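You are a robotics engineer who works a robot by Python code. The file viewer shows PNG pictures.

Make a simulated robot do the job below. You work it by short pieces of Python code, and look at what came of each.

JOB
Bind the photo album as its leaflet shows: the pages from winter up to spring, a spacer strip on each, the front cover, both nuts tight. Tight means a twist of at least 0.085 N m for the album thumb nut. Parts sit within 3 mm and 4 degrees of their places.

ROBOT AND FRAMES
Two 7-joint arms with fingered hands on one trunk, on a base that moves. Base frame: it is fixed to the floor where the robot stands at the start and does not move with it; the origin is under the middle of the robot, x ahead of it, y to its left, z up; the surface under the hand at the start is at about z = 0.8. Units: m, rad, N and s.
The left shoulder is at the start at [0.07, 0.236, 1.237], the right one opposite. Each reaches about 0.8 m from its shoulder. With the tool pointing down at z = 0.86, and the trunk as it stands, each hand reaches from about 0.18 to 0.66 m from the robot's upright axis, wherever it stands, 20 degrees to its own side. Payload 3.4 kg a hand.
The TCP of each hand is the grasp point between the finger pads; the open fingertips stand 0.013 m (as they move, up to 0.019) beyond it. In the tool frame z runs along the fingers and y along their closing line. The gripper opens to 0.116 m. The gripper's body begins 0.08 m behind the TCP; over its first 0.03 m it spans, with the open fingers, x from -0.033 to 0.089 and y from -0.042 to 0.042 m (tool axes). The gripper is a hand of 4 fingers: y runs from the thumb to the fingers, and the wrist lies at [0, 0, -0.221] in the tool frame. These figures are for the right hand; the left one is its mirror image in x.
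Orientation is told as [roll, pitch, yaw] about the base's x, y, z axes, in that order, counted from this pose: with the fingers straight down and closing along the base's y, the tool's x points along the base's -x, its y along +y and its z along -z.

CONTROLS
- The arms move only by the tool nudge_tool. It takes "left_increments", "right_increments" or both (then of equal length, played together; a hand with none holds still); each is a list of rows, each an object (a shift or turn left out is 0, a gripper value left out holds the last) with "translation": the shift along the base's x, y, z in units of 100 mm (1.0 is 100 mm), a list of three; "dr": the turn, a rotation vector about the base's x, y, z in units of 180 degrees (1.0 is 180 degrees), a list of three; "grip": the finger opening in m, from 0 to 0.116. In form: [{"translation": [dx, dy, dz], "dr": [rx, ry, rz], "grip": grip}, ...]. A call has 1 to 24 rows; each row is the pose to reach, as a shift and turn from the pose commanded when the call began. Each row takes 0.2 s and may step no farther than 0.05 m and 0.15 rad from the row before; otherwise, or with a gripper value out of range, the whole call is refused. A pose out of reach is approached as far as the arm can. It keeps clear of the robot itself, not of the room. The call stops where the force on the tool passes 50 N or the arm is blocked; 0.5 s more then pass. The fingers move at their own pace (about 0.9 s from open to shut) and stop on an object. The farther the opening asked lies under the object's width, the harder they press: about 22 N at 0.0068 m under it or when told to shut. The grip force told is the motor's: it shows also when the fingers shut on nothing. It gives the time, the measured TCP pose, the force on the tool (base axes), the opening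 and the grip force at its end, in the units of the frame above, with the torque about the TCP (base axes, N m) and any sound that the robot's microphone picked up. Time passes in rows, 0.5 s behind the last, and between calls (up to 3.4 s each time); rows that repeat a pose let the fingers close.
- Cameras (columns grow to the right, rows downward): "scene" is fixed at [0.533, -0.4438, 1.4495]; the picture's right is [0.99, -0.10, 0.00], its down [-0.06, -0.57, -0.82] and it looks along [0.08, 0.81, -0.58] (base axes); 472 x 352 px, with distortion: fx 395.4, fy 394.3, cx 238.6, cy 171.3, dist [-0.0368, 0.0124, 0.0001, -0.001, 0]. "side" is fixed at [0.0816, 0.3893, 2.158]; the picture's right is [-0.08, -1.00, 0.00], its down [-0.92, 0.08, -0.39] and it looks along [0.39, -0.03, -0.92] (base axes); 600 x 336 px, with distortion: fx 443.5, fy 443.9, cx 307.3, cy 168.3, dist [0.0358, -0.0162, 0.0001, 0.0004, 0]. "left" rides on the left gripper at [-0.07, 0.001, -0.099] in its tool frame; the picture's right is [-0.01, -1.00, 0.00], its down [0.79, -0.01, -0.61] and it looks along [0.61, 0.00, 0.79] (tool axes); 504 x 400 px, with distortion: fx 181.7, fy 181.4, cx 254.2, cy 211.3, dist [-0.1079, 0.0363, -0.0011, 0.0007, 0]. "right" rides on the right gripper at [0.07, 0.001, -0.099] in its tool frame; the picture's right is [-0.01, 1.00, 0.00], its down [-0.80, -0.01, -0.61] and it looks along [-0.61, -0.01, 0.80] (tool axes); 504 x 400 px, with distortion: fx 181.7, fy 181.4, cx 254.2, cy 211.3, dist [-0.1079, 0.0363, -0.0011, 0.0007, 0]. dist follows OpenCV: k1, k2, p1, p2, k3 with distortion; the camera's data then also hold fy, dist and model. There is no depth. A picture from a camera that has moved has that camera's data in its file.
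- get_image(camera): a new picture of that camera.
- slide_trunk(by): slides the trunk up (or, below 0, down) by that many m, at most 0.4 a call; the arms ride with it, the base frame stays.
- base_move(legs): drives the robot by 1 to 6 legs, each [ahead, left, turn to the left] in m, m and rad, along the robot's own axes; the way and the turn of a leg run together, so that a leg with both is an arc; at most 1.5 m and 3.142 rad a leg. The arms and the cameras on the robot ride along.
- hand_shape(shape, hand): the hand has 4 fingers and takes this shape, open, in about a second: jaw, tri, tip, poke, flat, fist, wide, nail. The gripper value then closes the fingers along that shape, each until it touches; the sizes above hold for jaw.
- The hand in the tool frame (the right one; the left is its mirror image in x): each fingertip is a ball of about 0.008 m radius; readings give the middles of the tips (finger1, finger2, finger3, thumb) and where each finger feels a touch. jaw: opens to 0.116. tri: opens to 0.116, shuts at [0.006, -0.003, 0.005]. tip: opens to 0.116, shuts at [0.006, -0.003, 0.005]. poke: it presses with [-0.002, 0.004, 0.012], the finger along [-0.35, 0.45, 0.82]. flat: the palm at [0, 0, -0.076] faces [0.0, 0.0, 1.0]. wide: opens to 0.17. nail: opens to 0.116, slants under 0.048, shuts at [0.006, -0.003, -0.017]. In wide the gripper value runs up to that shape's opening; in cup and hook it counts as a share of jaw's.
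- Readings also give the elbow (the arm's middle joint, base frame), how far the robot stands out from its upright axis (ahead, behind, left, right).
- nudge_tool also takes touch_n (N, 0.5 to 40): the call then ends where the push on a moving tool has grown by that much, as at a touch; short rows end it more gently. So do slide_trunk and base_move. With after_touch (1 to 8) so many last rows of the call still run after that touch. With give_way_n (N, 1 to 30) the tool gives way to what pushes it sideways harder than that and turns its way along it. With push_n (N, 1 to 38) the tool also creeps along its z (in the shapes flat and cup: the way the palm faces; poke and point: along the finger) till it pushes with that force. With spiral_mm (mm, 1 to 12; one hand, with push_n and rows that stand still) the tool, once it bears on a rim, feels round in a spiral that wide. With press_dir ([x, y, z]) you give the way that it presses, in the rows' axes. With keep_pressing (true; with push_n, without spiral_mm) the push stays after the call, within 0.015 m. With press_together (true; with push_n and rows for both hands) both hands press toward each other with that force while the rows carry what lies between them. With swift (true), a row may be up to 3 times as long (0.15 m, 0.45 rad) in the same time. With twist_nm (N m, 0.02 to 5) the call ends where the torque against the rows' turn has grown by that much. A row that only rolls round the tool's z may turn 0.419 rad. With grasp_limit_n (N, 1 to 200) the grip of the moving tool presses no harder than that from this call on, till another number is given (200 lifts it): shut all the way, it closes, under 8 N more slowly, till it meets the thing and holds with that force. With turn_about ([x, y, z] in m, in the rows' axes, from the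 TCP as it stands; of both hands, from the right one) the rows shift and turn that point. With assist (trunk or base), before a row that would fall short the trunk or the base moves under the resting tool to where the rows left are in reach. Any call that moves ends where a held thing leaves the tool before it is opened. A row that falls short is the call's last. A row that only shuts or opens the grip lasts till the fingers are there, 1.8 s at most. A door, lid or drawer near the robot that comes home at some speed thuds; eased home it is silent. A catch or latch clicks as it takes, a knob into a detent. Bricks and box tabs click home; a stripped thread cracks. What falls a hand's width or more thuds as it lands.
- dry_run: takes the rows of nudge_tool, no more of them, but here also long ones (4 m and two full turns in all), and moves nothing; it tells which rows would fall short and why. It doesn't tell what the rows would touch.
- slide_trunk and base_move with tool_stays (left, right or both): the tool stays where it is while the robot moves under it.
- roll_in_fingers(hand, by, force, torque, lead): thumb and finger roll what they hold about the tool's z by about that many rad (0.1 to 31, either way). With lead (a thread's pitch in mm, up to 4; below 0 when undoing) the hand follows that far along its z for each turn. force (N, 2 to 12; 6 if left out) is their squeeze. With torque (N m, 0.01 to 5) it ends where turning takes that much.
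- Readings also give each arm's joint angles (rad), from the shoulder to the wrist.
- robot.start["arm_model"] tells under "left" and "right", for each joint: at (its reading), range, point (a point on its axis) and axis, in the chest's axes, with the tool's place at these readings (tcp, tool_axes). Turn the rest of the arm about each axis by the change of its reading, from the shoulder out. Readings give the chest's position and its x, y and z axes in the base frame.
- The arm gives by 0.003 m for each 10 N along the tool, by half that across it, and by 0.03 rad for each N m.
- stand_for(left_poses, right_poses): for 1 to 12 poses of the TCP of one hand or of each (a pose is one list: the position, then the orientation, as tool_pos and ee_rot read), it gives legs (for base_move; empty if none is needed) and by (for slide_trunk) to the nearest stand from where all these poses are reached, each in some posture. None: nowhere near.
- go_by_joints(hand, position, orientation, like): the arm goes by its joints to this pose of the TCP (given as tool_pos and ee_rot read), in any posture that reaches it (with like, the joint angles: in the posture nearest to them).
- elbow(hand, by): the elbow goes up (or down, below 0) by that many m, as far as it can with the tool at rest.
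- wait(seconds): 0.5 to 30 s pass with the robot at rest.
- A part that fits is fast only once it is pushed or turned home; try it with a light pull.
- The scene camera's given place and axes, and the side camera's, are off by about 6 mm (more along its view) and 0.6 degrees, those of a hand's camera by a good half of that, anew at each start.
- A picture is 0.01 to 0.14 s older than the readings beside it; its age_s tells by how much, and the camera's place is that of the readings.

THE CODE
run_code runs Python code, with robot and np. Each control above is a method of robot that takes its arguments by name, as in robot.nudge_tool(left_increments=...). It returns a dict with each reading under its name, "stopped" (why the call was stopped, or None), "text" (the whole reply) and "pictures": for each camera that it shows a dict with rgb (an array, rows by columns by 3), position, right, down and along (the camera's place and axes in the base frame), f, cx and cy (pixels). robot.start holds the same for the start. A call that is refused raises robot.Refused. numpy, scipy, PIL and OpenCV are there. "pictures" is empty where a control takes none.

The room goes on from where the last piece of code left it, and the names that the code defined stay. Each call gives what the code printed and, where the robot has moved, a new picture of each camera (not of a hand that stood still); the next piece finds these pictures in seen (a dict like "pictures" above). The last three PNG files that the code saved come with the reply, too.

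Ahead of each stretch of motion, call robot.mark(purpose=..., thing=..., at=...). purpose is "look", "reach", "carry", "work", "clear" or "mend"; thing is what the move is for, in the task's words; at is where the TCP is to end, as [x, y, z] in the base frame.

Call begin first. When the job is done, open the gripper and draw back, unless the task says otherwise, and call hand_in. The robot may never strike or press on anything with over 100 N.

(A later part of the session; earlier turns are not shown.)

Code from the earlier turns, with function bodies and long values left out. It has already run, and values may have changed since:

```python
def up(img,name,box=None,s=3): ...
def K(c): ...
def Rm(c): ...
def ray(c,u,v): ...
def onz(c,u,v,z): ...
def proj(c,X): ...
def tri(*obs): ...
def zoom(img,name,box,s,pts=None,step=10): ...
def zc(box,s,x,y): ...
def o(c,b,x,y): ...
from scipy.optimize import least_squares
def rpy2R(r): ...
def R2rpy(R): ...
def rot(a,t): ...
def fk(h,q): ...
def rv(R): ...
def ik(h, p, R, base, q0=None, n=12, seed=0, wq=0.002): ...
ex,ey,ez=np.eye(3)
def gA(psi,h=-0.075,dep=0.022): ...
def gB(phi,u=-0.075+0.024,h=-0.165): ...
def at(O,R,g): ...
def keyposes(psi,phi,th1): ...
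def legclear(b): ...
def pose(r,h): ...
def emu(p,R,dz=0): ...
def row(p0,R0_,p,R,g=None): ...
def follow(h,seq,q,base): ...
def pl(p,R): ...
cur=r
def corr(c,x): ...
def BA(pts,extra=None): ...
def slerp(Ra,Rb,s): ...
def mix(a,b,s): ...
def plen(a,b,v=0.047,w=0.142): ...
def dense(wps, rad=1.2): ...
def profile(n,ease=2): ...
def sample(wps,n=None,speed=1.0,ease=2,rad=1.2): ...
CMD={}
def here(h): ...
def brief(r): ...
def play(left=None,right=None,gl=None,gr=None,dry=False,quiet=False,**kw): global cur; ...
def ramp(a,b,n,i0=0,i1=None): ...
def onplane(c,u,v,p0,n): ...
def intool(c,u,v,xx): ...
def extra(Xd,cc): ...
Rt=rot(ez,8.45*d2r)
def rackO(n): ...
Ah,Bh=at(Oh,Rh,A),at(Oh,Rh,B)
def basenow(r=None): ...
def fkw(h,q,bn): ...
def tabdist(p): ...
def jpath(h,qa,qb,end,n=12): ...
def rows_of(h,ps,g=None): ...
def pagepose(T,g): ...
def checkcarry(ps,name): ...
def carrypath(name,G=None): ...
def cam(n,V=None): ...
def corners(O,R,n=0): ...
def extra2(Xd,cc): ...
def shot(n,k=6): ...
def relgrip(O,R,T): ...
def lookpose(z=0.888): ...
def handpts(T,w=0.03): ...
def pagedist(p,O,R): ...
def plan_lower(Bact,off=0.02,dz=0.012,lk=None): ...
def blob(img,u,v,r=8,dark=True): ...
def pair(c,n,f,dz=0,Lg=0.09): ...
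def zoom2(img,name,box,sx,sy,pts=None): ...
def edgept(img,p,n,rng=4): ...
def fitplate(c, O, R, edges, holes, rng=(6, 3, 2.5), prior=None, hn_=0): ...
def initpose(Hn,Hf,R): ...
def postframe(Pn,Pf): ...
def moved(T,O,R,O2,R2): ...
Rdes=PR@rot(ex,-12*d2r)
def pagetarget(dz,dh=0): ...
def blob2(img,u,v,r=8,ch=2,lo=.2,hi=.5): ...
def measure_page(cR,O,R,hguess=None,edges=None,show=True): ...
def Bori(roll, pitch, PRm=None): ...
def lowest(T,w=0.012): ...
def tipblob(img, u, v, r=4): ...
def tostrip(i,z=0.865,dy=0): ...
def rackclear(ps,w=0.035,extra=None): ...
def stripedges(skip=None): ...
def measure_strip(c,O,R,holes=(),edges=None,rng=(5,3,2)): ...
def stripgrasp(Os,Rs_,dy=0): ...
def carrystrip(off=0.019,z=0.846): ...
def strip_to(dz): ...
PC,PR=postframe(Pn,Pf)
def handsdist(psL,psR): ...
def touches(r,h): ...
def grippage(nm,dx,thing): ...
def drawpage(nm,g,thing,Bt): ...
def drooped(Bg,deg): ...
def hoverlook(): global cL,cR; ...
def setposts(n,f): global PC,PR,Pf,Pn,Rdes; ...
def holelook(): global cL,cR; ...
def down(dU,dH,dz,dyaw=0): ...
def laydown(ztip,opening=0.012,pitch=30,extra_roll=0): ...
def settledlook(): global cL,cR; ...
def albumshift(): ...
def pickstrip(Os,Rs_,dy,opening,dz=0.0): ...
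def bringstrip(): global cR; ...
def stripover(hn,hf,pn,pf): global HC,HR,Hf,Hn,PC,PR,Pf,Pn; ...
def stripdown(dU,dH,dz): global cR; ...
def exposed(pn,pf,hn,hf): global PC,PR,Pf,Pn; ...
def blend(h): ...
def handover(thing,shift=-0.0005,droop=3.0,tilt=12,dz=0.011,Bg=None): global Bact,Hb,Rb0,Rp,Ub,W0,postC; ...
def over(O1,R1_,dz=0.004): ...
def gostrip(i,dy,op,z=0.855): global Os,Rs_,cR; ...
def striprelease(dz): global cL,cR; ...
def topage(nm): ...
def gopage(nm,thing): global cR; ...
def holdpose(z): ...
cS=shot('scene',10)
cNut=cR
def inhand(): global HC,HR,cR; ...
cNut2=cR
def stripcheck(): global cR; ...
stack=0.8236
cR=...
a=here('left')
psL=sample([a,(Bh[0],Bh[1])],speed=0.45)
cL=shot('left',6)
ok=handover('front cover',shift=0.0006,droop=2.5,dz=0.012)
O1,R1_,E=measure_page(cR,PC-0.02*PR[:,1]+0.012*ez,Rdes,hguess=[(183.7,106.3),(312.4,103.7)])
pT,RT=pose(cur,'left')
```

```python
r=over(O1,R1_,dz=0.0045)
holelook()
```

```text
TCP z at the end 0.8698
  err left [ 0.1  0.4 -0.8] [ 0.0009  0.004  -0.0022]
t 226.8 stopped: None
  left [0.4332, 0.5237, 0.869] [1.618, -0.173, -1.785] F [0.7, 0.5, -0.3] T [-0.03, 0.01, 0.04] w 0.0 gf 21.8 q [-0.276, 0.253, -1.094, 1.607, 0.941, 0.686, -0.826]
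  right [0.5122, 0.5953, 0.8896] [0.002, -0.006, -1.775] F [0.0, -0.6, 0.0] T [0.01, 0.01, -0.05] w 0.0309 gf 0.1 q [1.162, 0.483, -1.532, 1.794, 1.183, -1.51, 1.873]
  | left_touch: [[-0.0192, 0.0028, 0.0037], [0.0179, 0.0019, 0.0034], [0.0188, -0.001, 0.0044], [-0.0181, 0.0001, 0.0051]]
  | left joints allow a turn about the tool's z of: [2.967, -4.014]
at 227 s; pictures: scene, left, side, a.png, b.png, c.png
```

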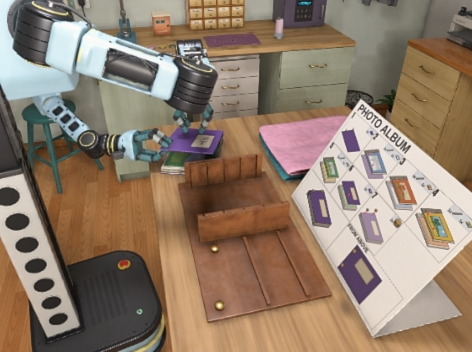

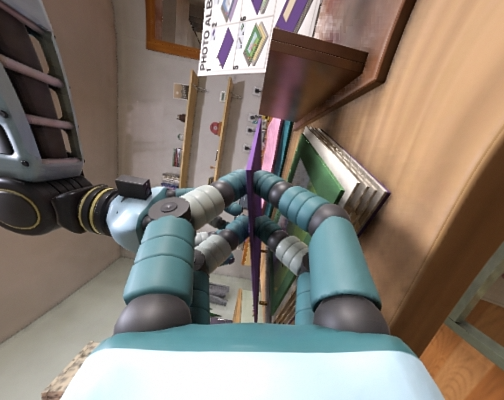

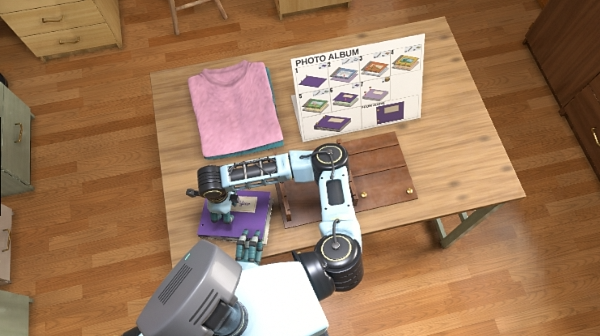

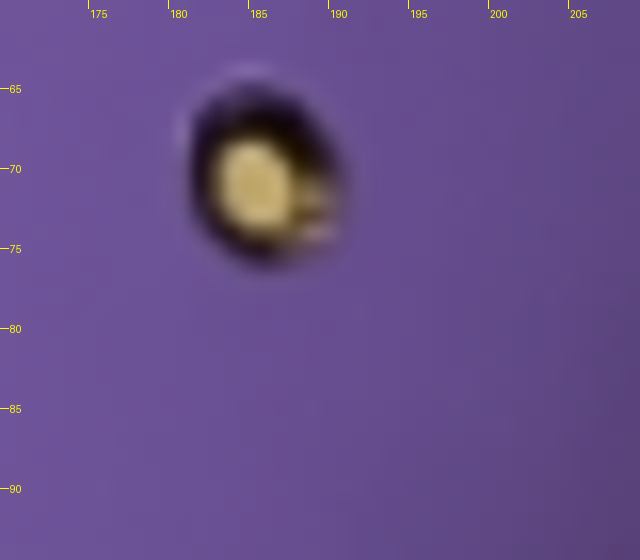

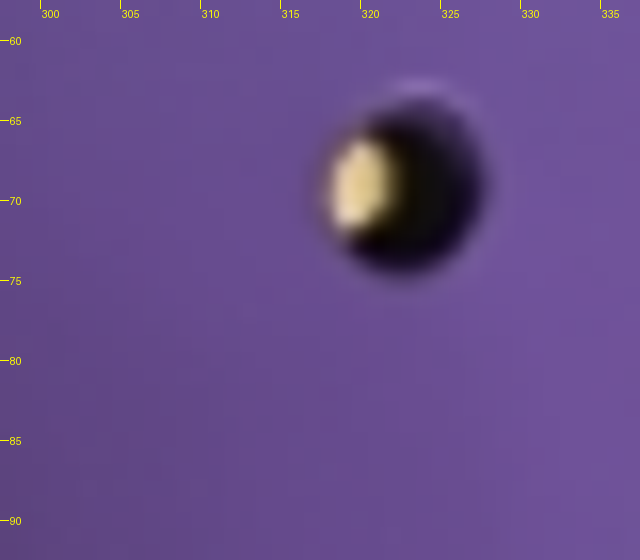

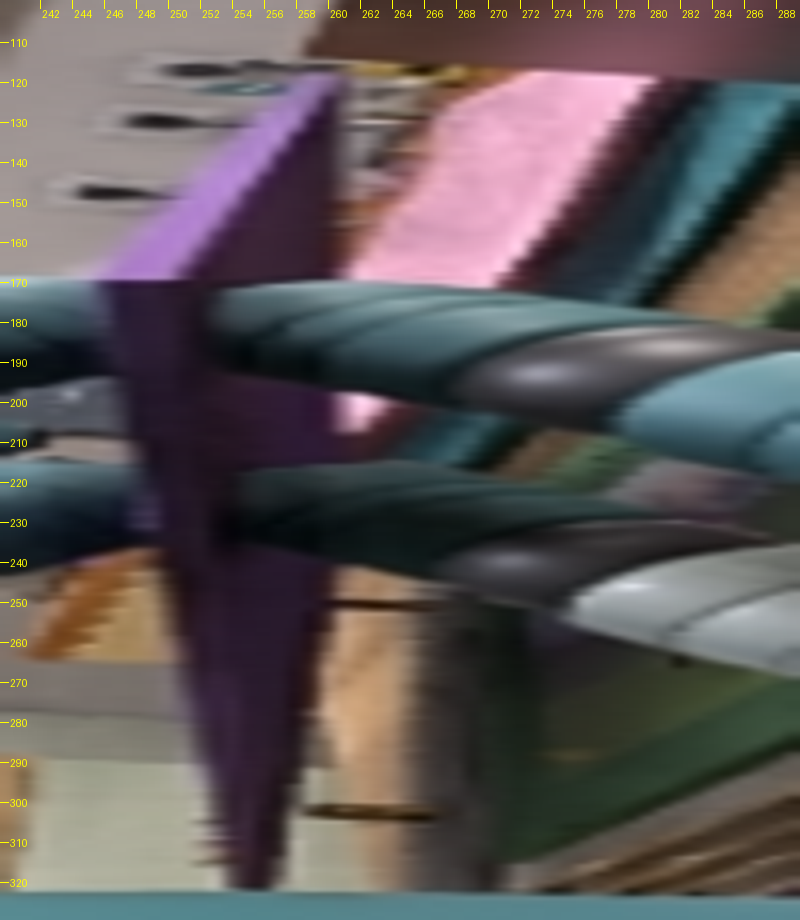

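```python
pn,pf=pair(cR,(185.45,71.0),(319.1,69.05));hn,hf=pair(cR,(186.1,70.4),(322.9,69.1))
print(((hn-pn)@PR*1000).round(2),((hf-pf)@PR*1000).round(2))
# hole centre at mid-thickness
print('mid-thickness shift H mm',(-0.0015*Rdes[:,2])@PR[:,1]*1000)
```

```text
[1.55 0.2  3.34] [ 1.55 -0.11  3.34]
mid-thickness shift H mm -0.31186753622663904
at 227 s; pictures: none, as the robot has not moved
```

```python
a=here('left');Rz=rot(ez,0.002);p=PC+Rz@(a[0]-PC)
b0=(p-0.00155*PR[:,0]+0.0003*PR[:,1],Rz@a[1]);b=(b0[0]-0.0078*ez,b0[1])
r=play(left=[b0]+[mix(b0,b,s) for s in (0.1,0.3,0.55,0.8,1)]+[b])
holelook()
```

```text
err left [-0.1 -1.3  1.7] [-0.0015  0.0025 -0.0019]
t 228.5 stopped: None
  left [0.4318, 0.5224, 0.8637] [1.62, -0.175, -1.783] F [0.5, -0.1, -0.5] T [-0.05, 0.03, -0.02] w 0.0 gf 22.0 q [-0.267, 0.25, -1.103, 1.576, 0.93, 0.705, -0.803]
  right [0.5121, 0.5953, 0.8897] [0.002, -0.006, -1.775] F [-0.1, 0.9, 0.3] T [-0.01, 0.0, -0.03] w 0.0309 gf 0.0 q [1.162, 0.483, -1.532, 1.794, 1.183, -1.51, 1.873]
  | left_touch: [[-0.0188, 0.003, 0.0043], [0.018, 0.0019, 0.0049], [0.0194, -0.0004, 0.0039], [-0.0181, 0.0001, 0.0042]]
  | left joints allow a turn about the tool's z of: [2.967, -3.84]
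at 229 s; pictures: scene, left, side, a.png, b.png, c.png
```

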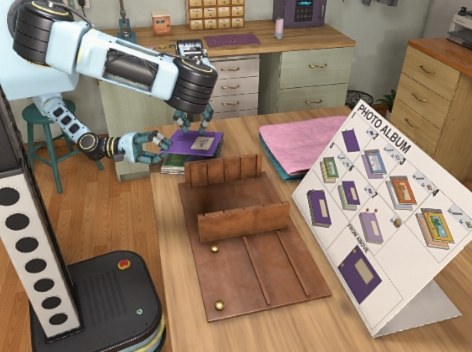

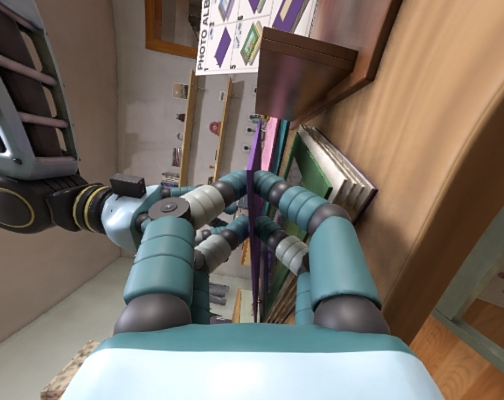

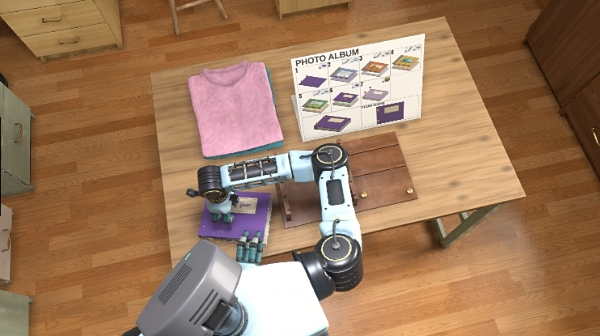

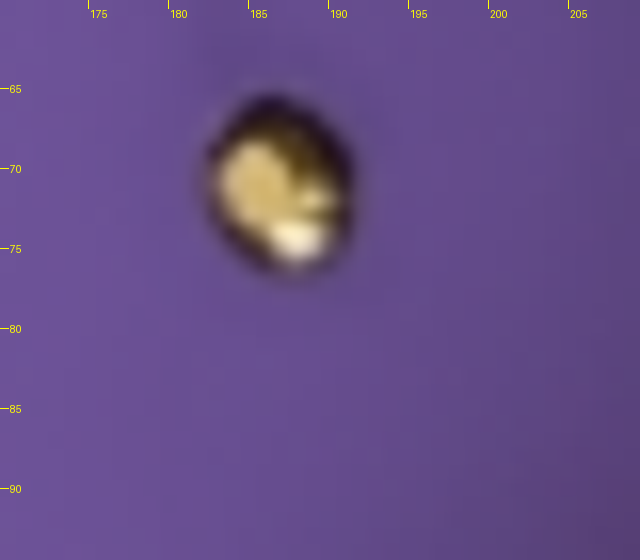

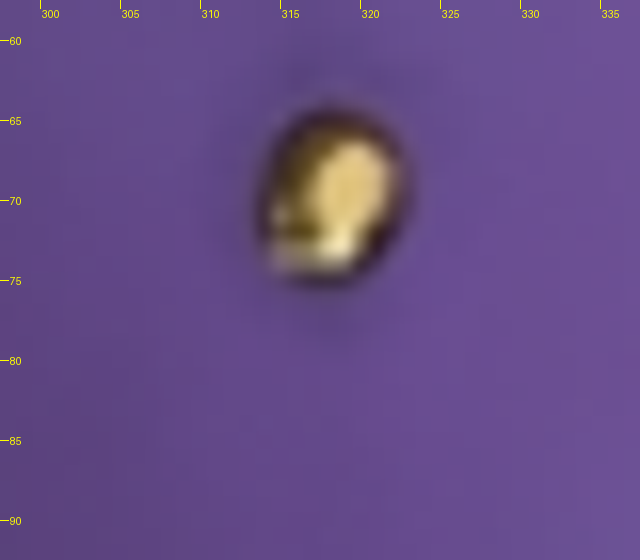

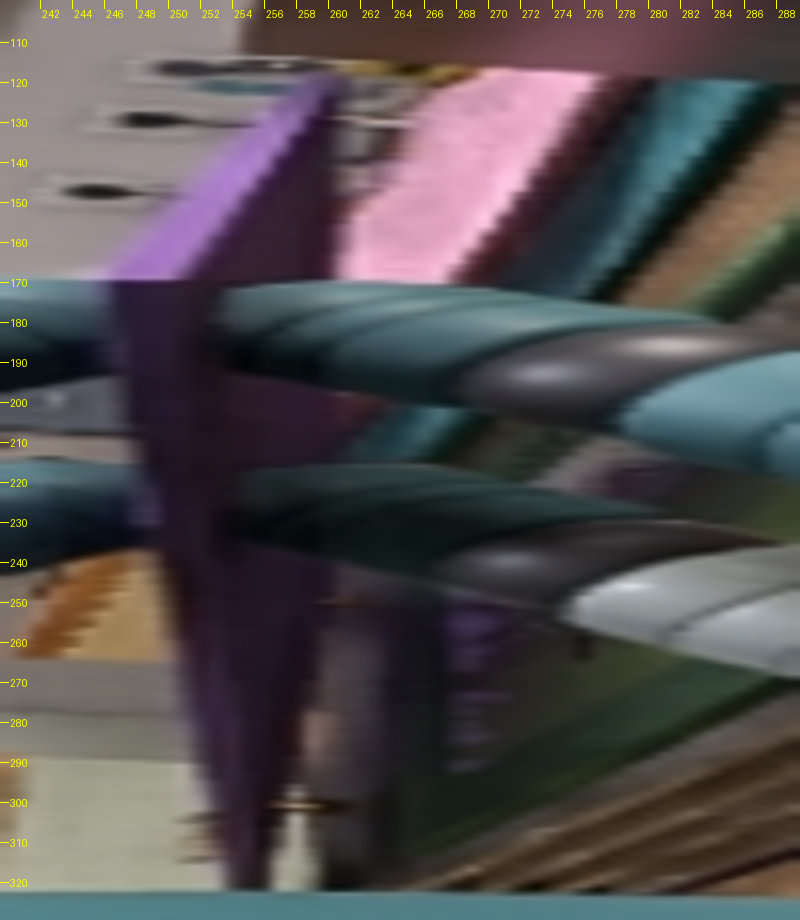

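```python
hn,hf=pair(cR,(187.0,71.1),(318.1,69.7));print('cover top below tips',(pn[2]-hn[2]).round(4))
blend('right');a=here('right');hp=holdpose(0.8475);hp=(hp[0]+0.001*PR[:,1],PR@rpy2R([0,0,-np.pi/2]))
ps=sample([a,(hp[0]+0.02*ez-0.01*PR[:,1],hp[1],0.6),hp],speed=0.6)
robot.mark(purpose="reach",thing="front cover",at=(hp[0]-0.004*ez).tolist())
if play(right=ps,dry=True):
    r=play(right=ps,gr=0.02)
    robot.mark(purpose="work",thing="front cover",at=(hp[0]-0.005*ez).tolist())
    r=play(right=[hp]*4,push_n=3,keep_pressing=True)
cR=shot('right');cL=shot('left')
zoom(cR['rgb'],'a.png',(160,150,370,340),5);zoom2(cL['rgb'],'b.png',(240,100,290,330),16,4)
```

```text
cover top below tips 0.0028
6 rows: every row is in reach
  err right [ 0.8  0.2 -0.4] [-0.0076  0.0026 -0.    ]
t 230.2 stopped: None
  left [0.4327, 0.5241, 0.8627] [1.618, -0.175, -1.783] F [-0.2, 0.6, 0.1] T [-0.09, 0.07, -0.01] w 0.0 gf 22.5 q [-0.269, 0.251, -1.103, 1.581, 0.93, 0.703, -0.805]
  right [0.5293, 0.6871, 0.8471] [-0.001, -0.008, -1.775] F [0.0, 1.0, 0.0] T [-0.01, -0.01, -0.02] w 0.0201 gf 0.1 q [1.141, 0.12, -1.562, 1.288, 1.169, -1.422, 1.752]
  | left_touch: [[-0.0192, 0.0029, 0.0037], [0.0182, 0.0022, 0.004], [0.0198, -0.001, 0.0037], [-0.0185, -0.0003, 0.0043]]
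  | right joints allow a turn about the tool's z of: [1.571, -4.712]
t 231.3 stopped: None
  left [0.4327, 0.5241, 0.8627] [1.618, -0.175, -1.783] F [0.0, -0.6, -0.1] T [-0.06, 0.08, 0.0] w 0.0 gf 22.1 q [-0.269, 0.251, -1.103, 1.581, 0.93, 0.703, -0.805]
  right [0.5291, 0.6866, 0.845] [0.001, -0.006, -1.775] F [0.3, 0.2, 0.7] T [-0.02, 0.0, 0.0] w 0.0201 gf 0.0 q [1.136, 0.119, -1.564, 1.281, 1.166, -1.415, 1.749]
  | left_mean force: [0.09, -0.59, 0.23]
  | left_touch: [[-0.0189, 0.0025, 0.0028], [0.0175, 0.0017, 0.0043], [0.019, -0.0026, 0.0041], [-0.0182, -0.0002, 0.0038]]
  | right_mean force: [0.0, 0.38, 0.11]
  | right_still pressing with: 3
  | right_touch: [-, -, [-0.0233, -0.0194, 0.0139], -]
  | right joints allow a turn about the tool's z of: [1.745, -4.712]
at 231 s; pictures: scene, right, side, a.png, b.png
```

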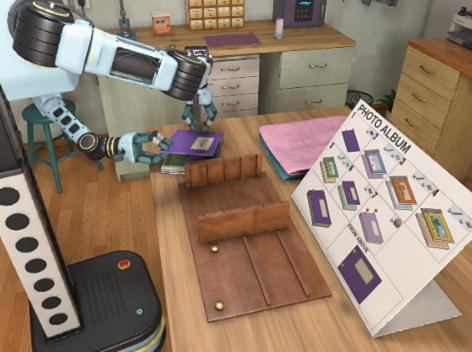

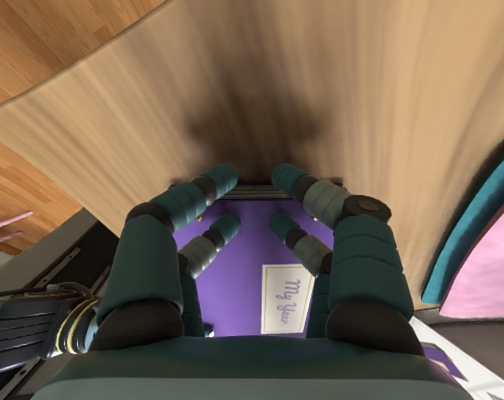

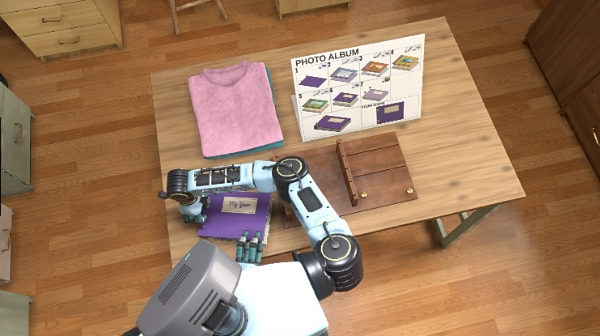

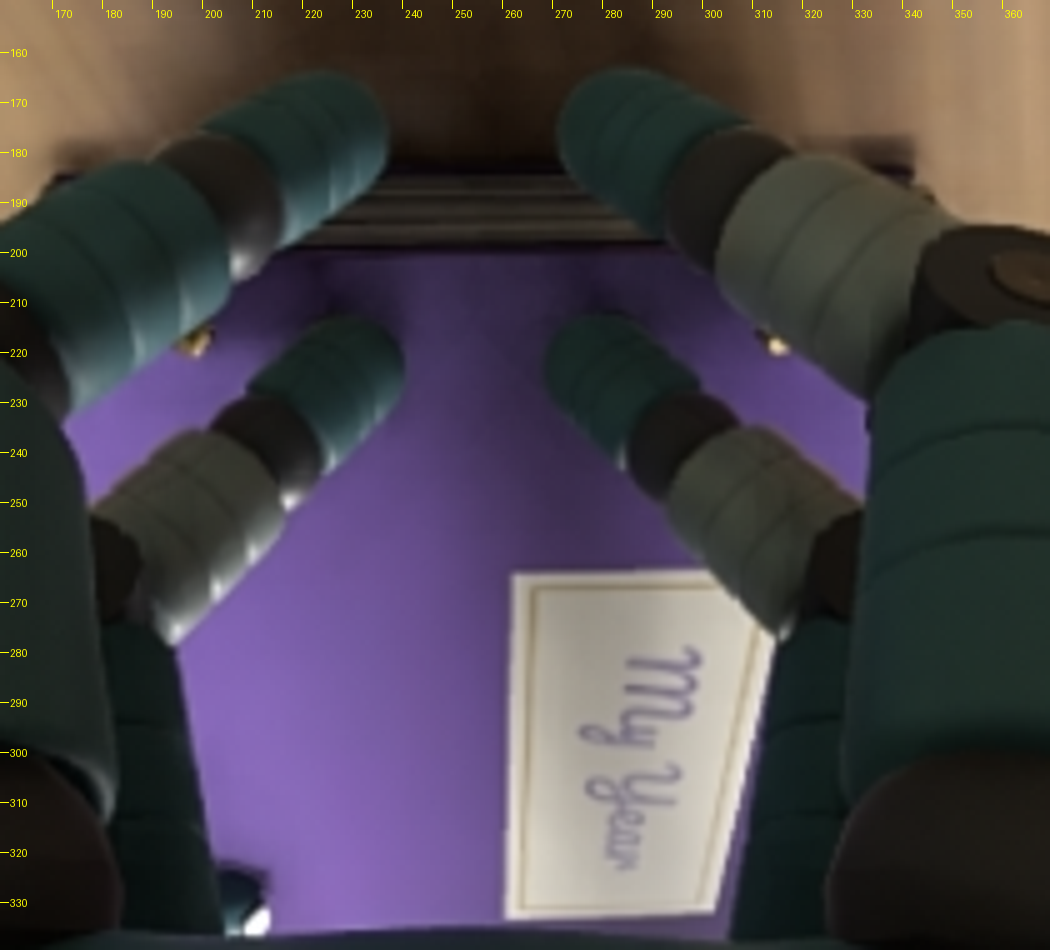

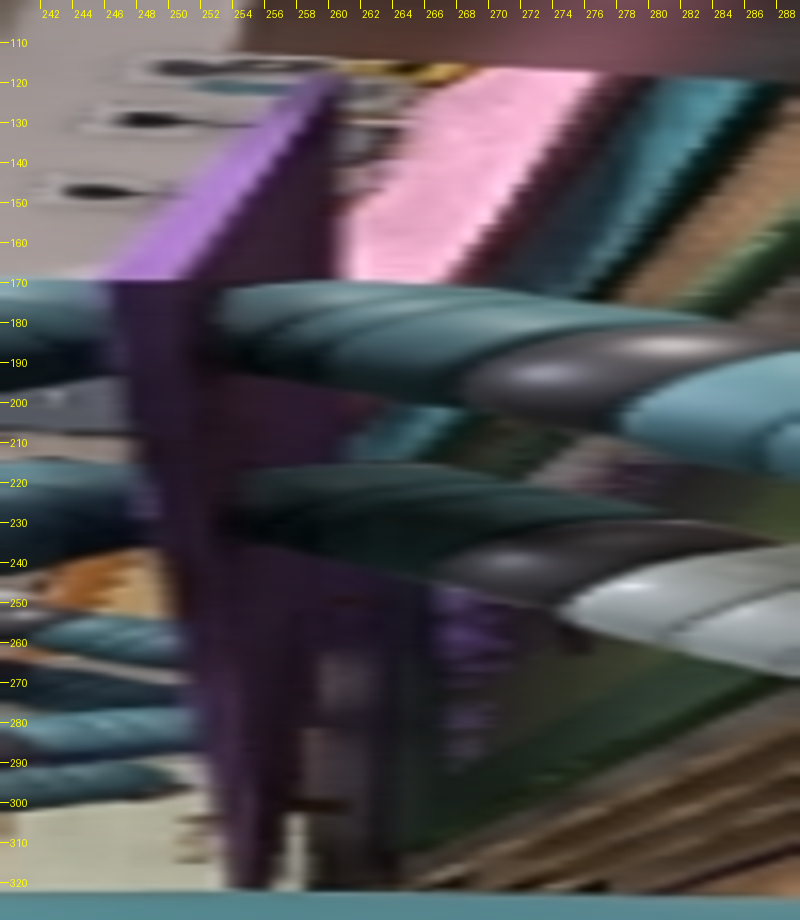

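```python
a=here('left');R2=Bori(10.2,30)
low0=a[0]+a[1]@np.array([0,-0.0096,0.0045]);low1=low0-0.002*PR[:,1]-0.004*PR[:,0];low1[2]=stack+0.0142
ss=(0.06,0.22,0.42,0.62,0.82,0.95,1.0,1.0);ws=[0.0033]*3+[0.0075]*2+[0.012,0.017,0.017]
ps=[]
for s,w in zip(ss,ws):
    R=slerp(a[1],R2,s);ps.append((low0+(low1-low0)*s-R@np.array([0,-(w/2+0.008),0.0045]),R))
print([(p[0].round(4).tolist(),round(lowest(p,w),4)) for p,w in zip(ps,ws)],lowest(a,0.0))
if play(left=ps,dry=True):
    robot.mark(purpose="carry",thing="front cover",at=ps[-1][0].tolist())
    r=play(left=ps,gl=ws);print(r['left_fingertips'])
cR=shot('right');cL=shot('left')
zoom(cR['rgb'],'a.png',(160,150,370,340),5);zoom(cL['rgb'],'b.png',(190,100,360,330),4)
```

```text
[([0.4319, 0.5236, 0.8613], np.float64(0.8067)), ([0.4321, 0.5232, 0.8593], np.float64(0.8087)), ([0.4324, 0.5228, 0.8567], np.float64(0.8116)), ([0.4334, 0.5226, 0.8559], np.float64(0.8158)), ([0.4339, 0.5221, 0.8529], np.float64(0.8193)), ([0.4354, 0.5219, 0.8528], np.float64(0.8225)), ([0.4368, 0.522, 0.8541], np.float64(0.8245)), ([0.4368, 0.522, 0.8541], np.float64(0.8245))] 0.8067277328816442
8 rows: every row is in reach
  err left [-0.1 -0.5  1.6] [-0.0036  0.0037  0.0017]
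t 233.8 stopped: None
  left [0.4367, 0.5215, 0.8557] [1.037, -0.158, -1.683] F [-0.9, 0.4, -0.8] T [-0.01, -0.04, 0.04] w 0.0161 gf 0.1 q [-0.482, 0.101, -0.908, 1.96, 2.335, 0.607, -2.384]
  right [0.5294, 0.6859, 0.8425] [0.001, -0.008, -1.775] F [0.3, -1.1, 2.9] T [-0.1, 0.03, 0.01] w 0.0202 gf 0.0 q [1.131, 0.112, -1.566, 1.271, 1.162, -1.412, 1.747]
  | left_touch: [-, -, -, [-0.019, -0.0131, -0.0034]]
  | right_still pressing with: 3
  | right_touch: [-, [-0.0231, 0.0196, 0.0139], [-0.0232, -0.0191, 0.014], -]
  | left joints allow a turn about the tool's z of: [1.92, -0.698]
[[-0.0188, 0.0166, 0.0047], [0.0204, 0.0171, 0.0048], [0.0193, -0.0175, 0.0051], [-0.0179, -0.0164, 0.0056]]
at 234 s; pictures: scene, right, left, side, a.png, b.png
```

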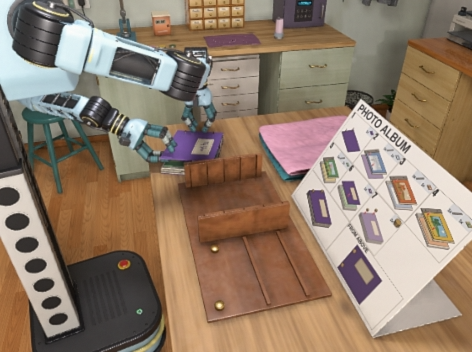

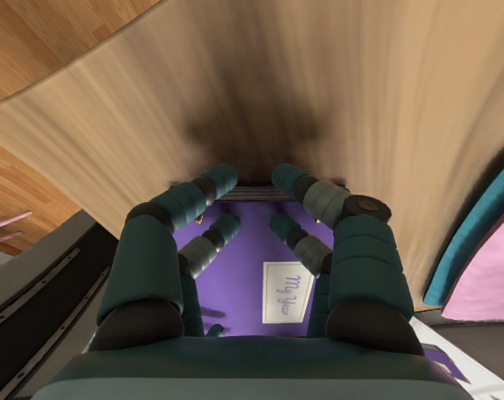

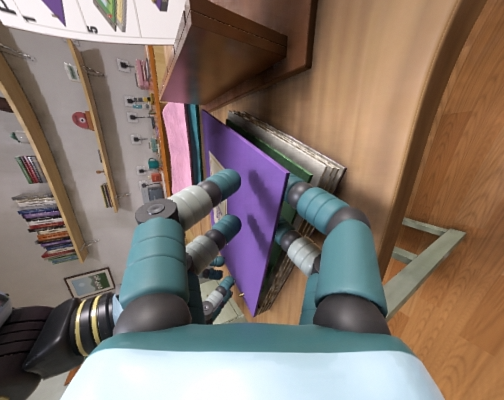

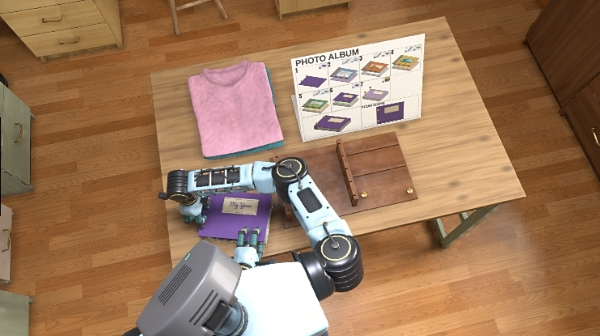

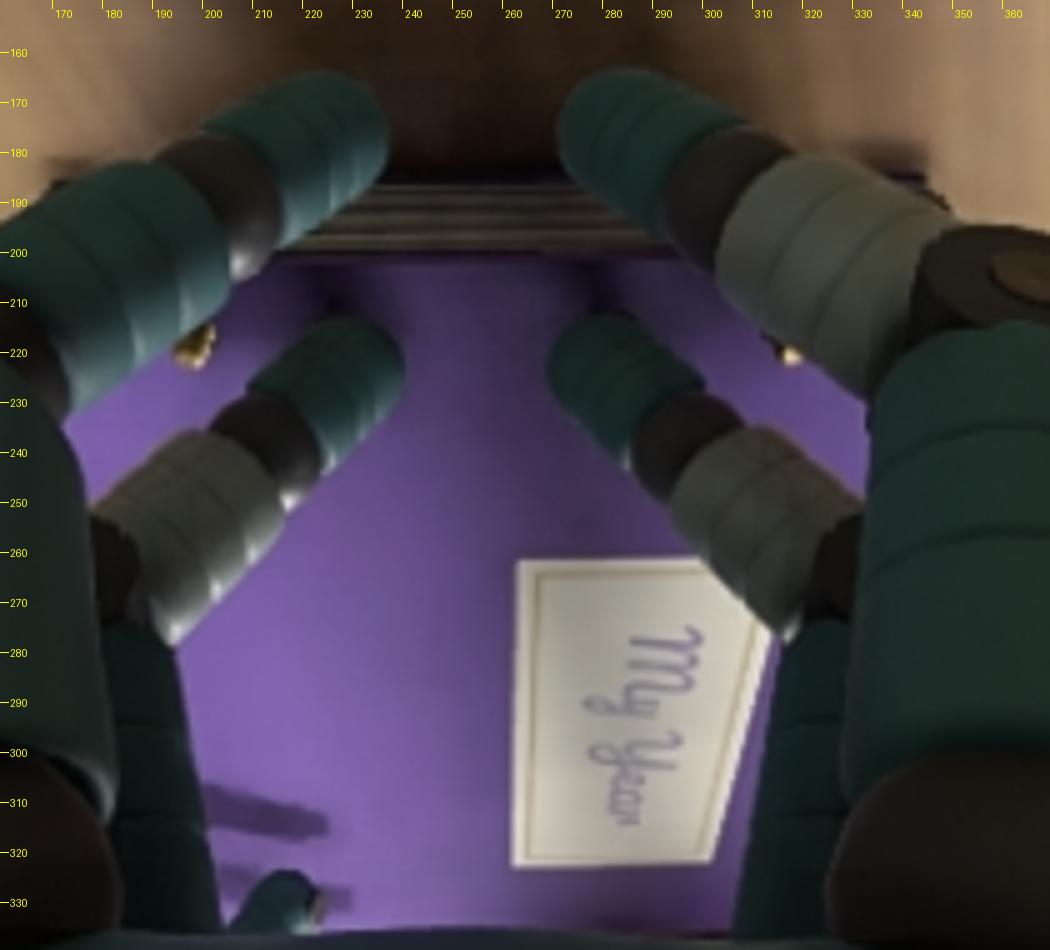

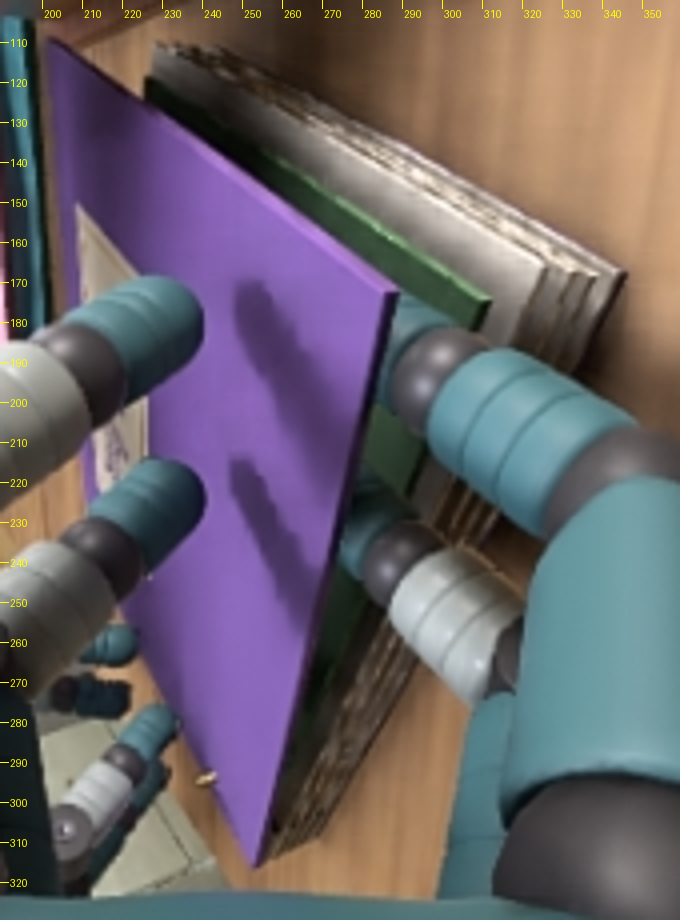

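```python
a=here('left');b=(a[0]-0.044*PR[:,0]-0.002*ez,a[1])
robot.mark(purpose="clear",thing="front cover",at=b[0].tolist())
r=play(left=[mix(a,b,s) for s in (0.08,0.22,0.4,0.6,0.8,0.94,1)])
cR=shot('right',10);cL=shot('left',10)
zoom(cR['rgb'],'a.png',(160,150,370,340),5);zoom(cL['rgb'],'b.png',(190,95,320,305),5)
```

```text
err left [-0.9  0.  -1.2] [-0.003   0.0006  0.0032]
t 235.7 stopped: None
  left [0.3928, 0.5309, 0.8509] [1.04, -0.157, -1.682] F [-0.1, 0.2, -0.1] T [0.01, -0.01, -0.03] w 0.0175 gf 0.0 q [-0.627, 0.188, -0.892, 2.042, 2.213, 0.545, -2.306]
  right [0.5291, 0.6873, 0.8395] [-0.001, -0.006, -1.776] F [-0.6, -0.3, 3.2] T [-0.07, 0.06, 0.04] w 0.0202 gf 0.0 q [1.127, 0.112, -1.567, 1.265, 1.161, -1.407, 1.744]
  | right_still pressing with: 3
  | right_touch: [-, [-0.0163, 0.019, 0.014], [-0.0161, -0.0197, 0.0135], -]
  | left joints allow a turn about the tool's z of: [2.094, -1.047]
at 236 s; pictures: scene, left, side, a.png, b.png
```

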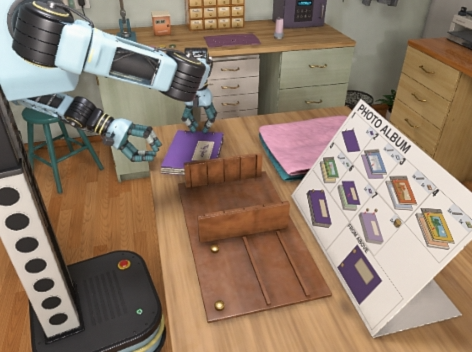

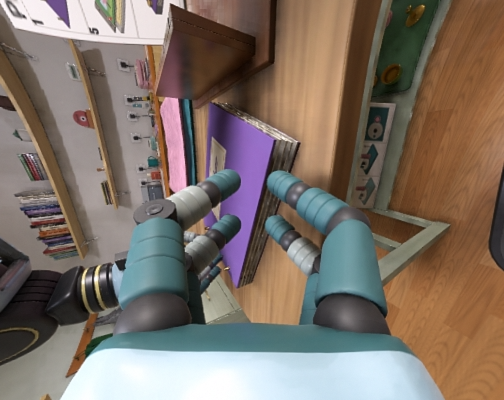

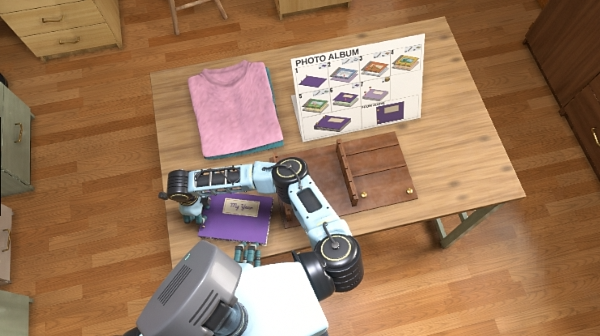

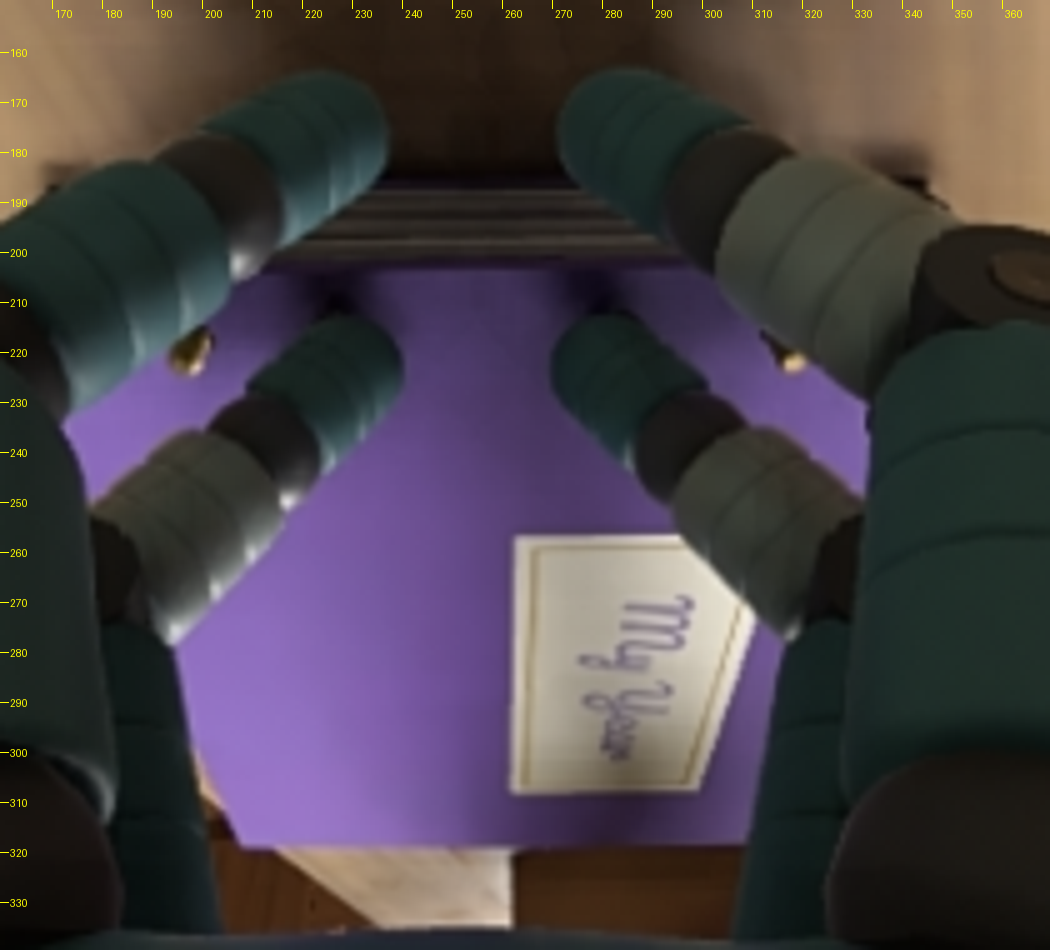

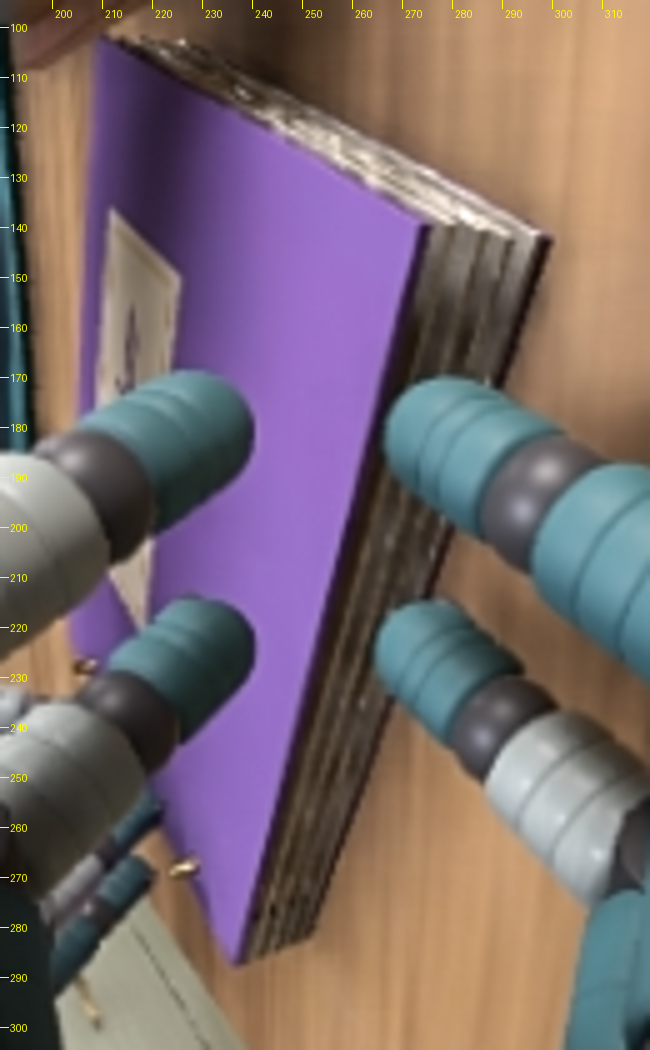

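```python
top=[(372.4,37),(366,39.5),(360,44),(354.7,49.5),(350.3,56),(347,62.5),(345.2,69.7),(345,76),(346.5,81),(349.5,85.5),(353,89),(357.3,91),(362.5,91),(378.8,36.3),(391.3,52),(384,76.5)]
inner=[(373.5,48),(379,48),(384.5,54),(384.5,64),(380,73),(368,82),(362.5,82),(359,80),(357,74),(358,64),(361,57),(367.5,50.5)]
bot=[(338.3,72),(342.7,57),(350.5,47),(339.5,79),(345.5,88)]
def rad(c,pts,z,C): return np.array([np.linalg.norm(onz(c,u,v,z)[:2]-C) for u,v in pts])
zt=0.8069
f=lambda x:np.r_[rad(cNut,top,x[3],x[:2])-x[2],rad(cNut,bot,zt,x[:2])-x[2],rad(cNut,inner,x[5],x[:2])-x[4]]
s=least_squares(f,[0.5475,0.167,0.01,0.814,0.006,0.817],x_scale=0.001);print(s.x.round(4),'side h',(s.x[3]-zt).round(4),'ring h',(s.x[5]-zt).round(4),np.abs(s.fun).max().round(5),(np.r_[s.x[:2],0]@Rt).round(4))
zoom(cNut2['rgb'],'a.png',(312,40,370,98),16,step=5);zoom(cNut2['rgb'],'b.png',(25,0,110,55),12,step=5)
zoom(cS['rgb'],'c.png',(205,293,233,317),30,step=5)
```

```text
[0.5493 0.1694 0.0096 0.8154 0.0059 0.8179] side h 0.0085 ring h 0.011 0.00027 [0.5682 0.0868 0.    ]
at 236 s; pictures: a.png, b.png, c.png
```

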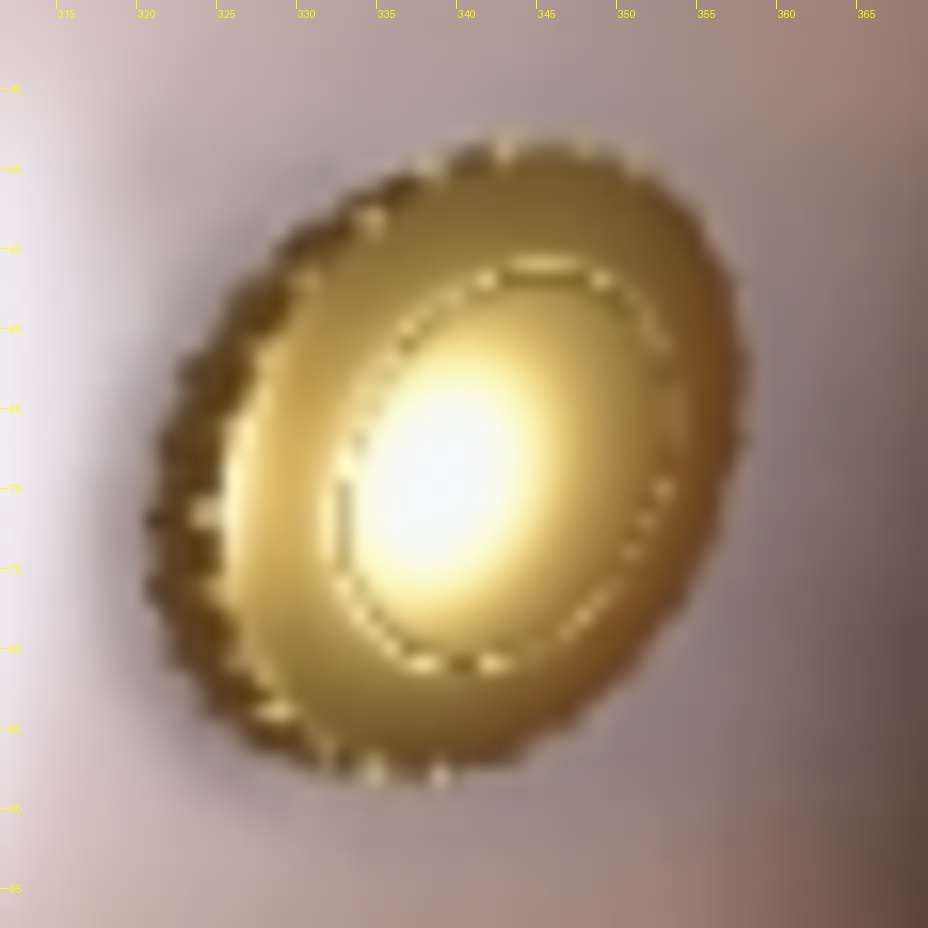

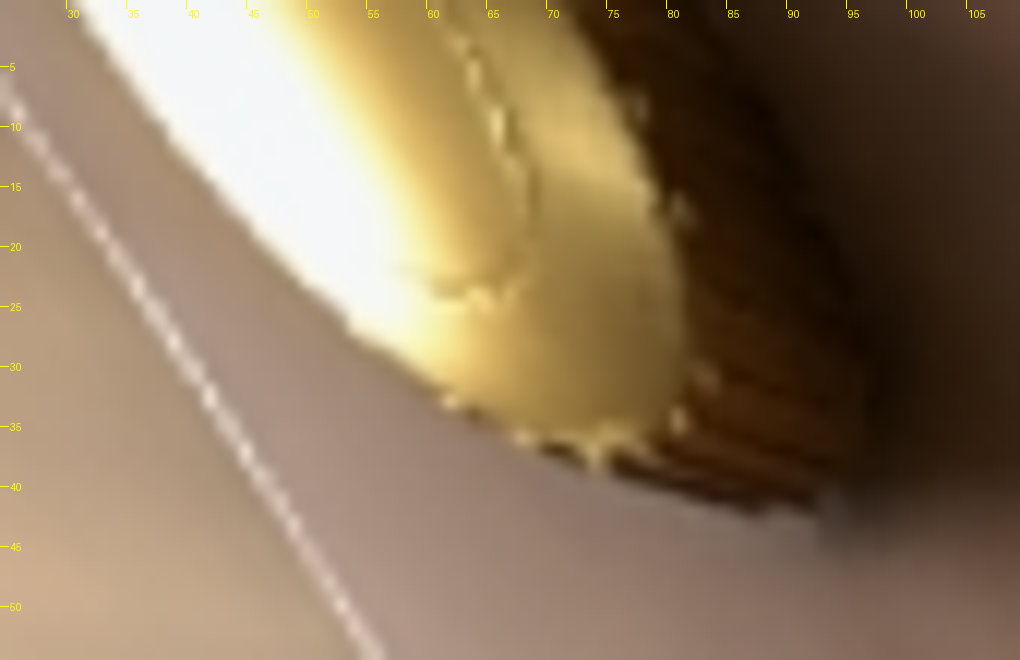

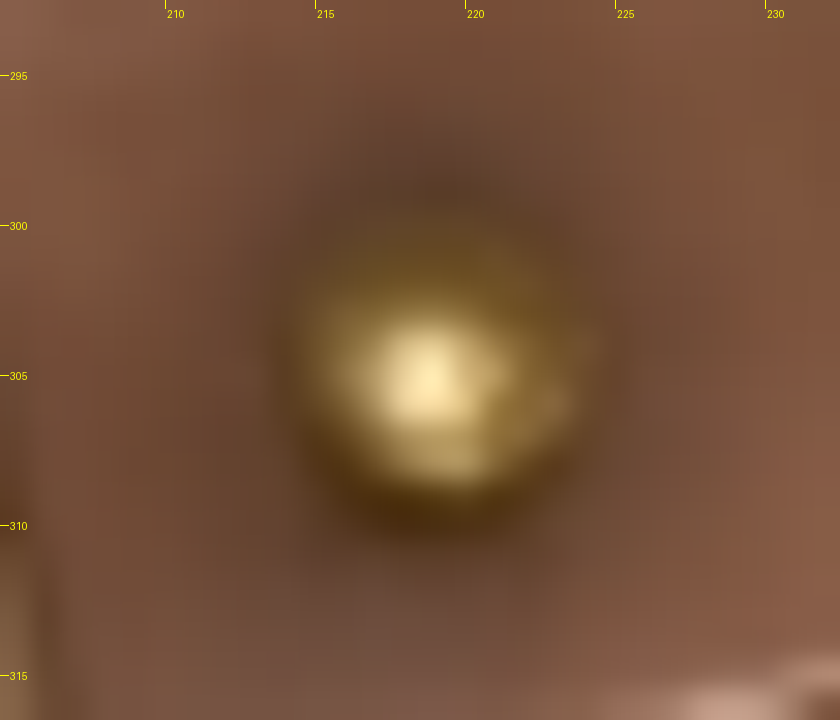

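```python
CMD.pop('right',None);a=here('right');b=(a[0]+0.04*ez,a[1])
robot.mark(purpose="clear",thing="front cover",at=b[0].tolist())
r=play(right=[mix(a,b,s) for s in (0.15,0.5,0.85,1)])
robot.mark(purpose="reach",thing="thumb nut",at=[0.549,0.169,0.812])
r=robot.hand_shape(shape='nail',hand='right');cur=r;brief(r);print(r['right_fingertips'])
cR=shot('right',10);up(cR['rgb'],'a.png',s=2.5)
```

```text
err right [-0.6  0.7  1. ] [-0.0014 -0.0018  0.    ]
t 237.2 stopped: None
  left [0.393, 0.5306, 0.8514] [1.04, -0.157, -1.682] F [0.0, -0.4, 0.1] T [-0.01, 0.03, 0.01] w 0.0175 gf 0.1 q [-0.627, 0.188, -0.894, 2.044, 2.213, 0.546, -2.306]
  right [0.5285, 0.688, 0.8805] [0.001, -0.007, -1.776] F [-0.6, -0.9, -0.6] T [-0.01, 0.02, 0.0] w 0.0203 gf 0.1 q [1.178, 0.138, -1.518, 1.349, 1.19, -1.489, 1.773]
  | right joints allow a turn about the tool's z of: [1.571, -4.712]
t 238.1 stopped: None
  left [0.393, 0.5306, 0.8514] [1.04, -0.157, -1.682] F [-0.1, 0.1, 0.3] T [-0.04, -0.01, 0.0] w 0.0175 gf 0.0 q [-0.627, 0.188, -0.894, 2.044, 2.213, 0.546, -2.306]
  right [0.5292, 0.686, 0.879] [0.001, -0.007, -1.775] F [1.0, 0.4, 0.8] T [-0.03, 0.0, 0.0] w 0.1139 gf 0.1 q [1.176, 0.14, -1.52, 1.351, 1.189, -1.487, 1.773]
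[[0.0187, 0.0629, 0.0047], [-0.0186, 0.0638, 0.0049], [-0.019, -0.0643, 0.0045], [0.0187, -0.0649, 0.0051]]
at 238 s; pictures: scene, right, side, a.png
```

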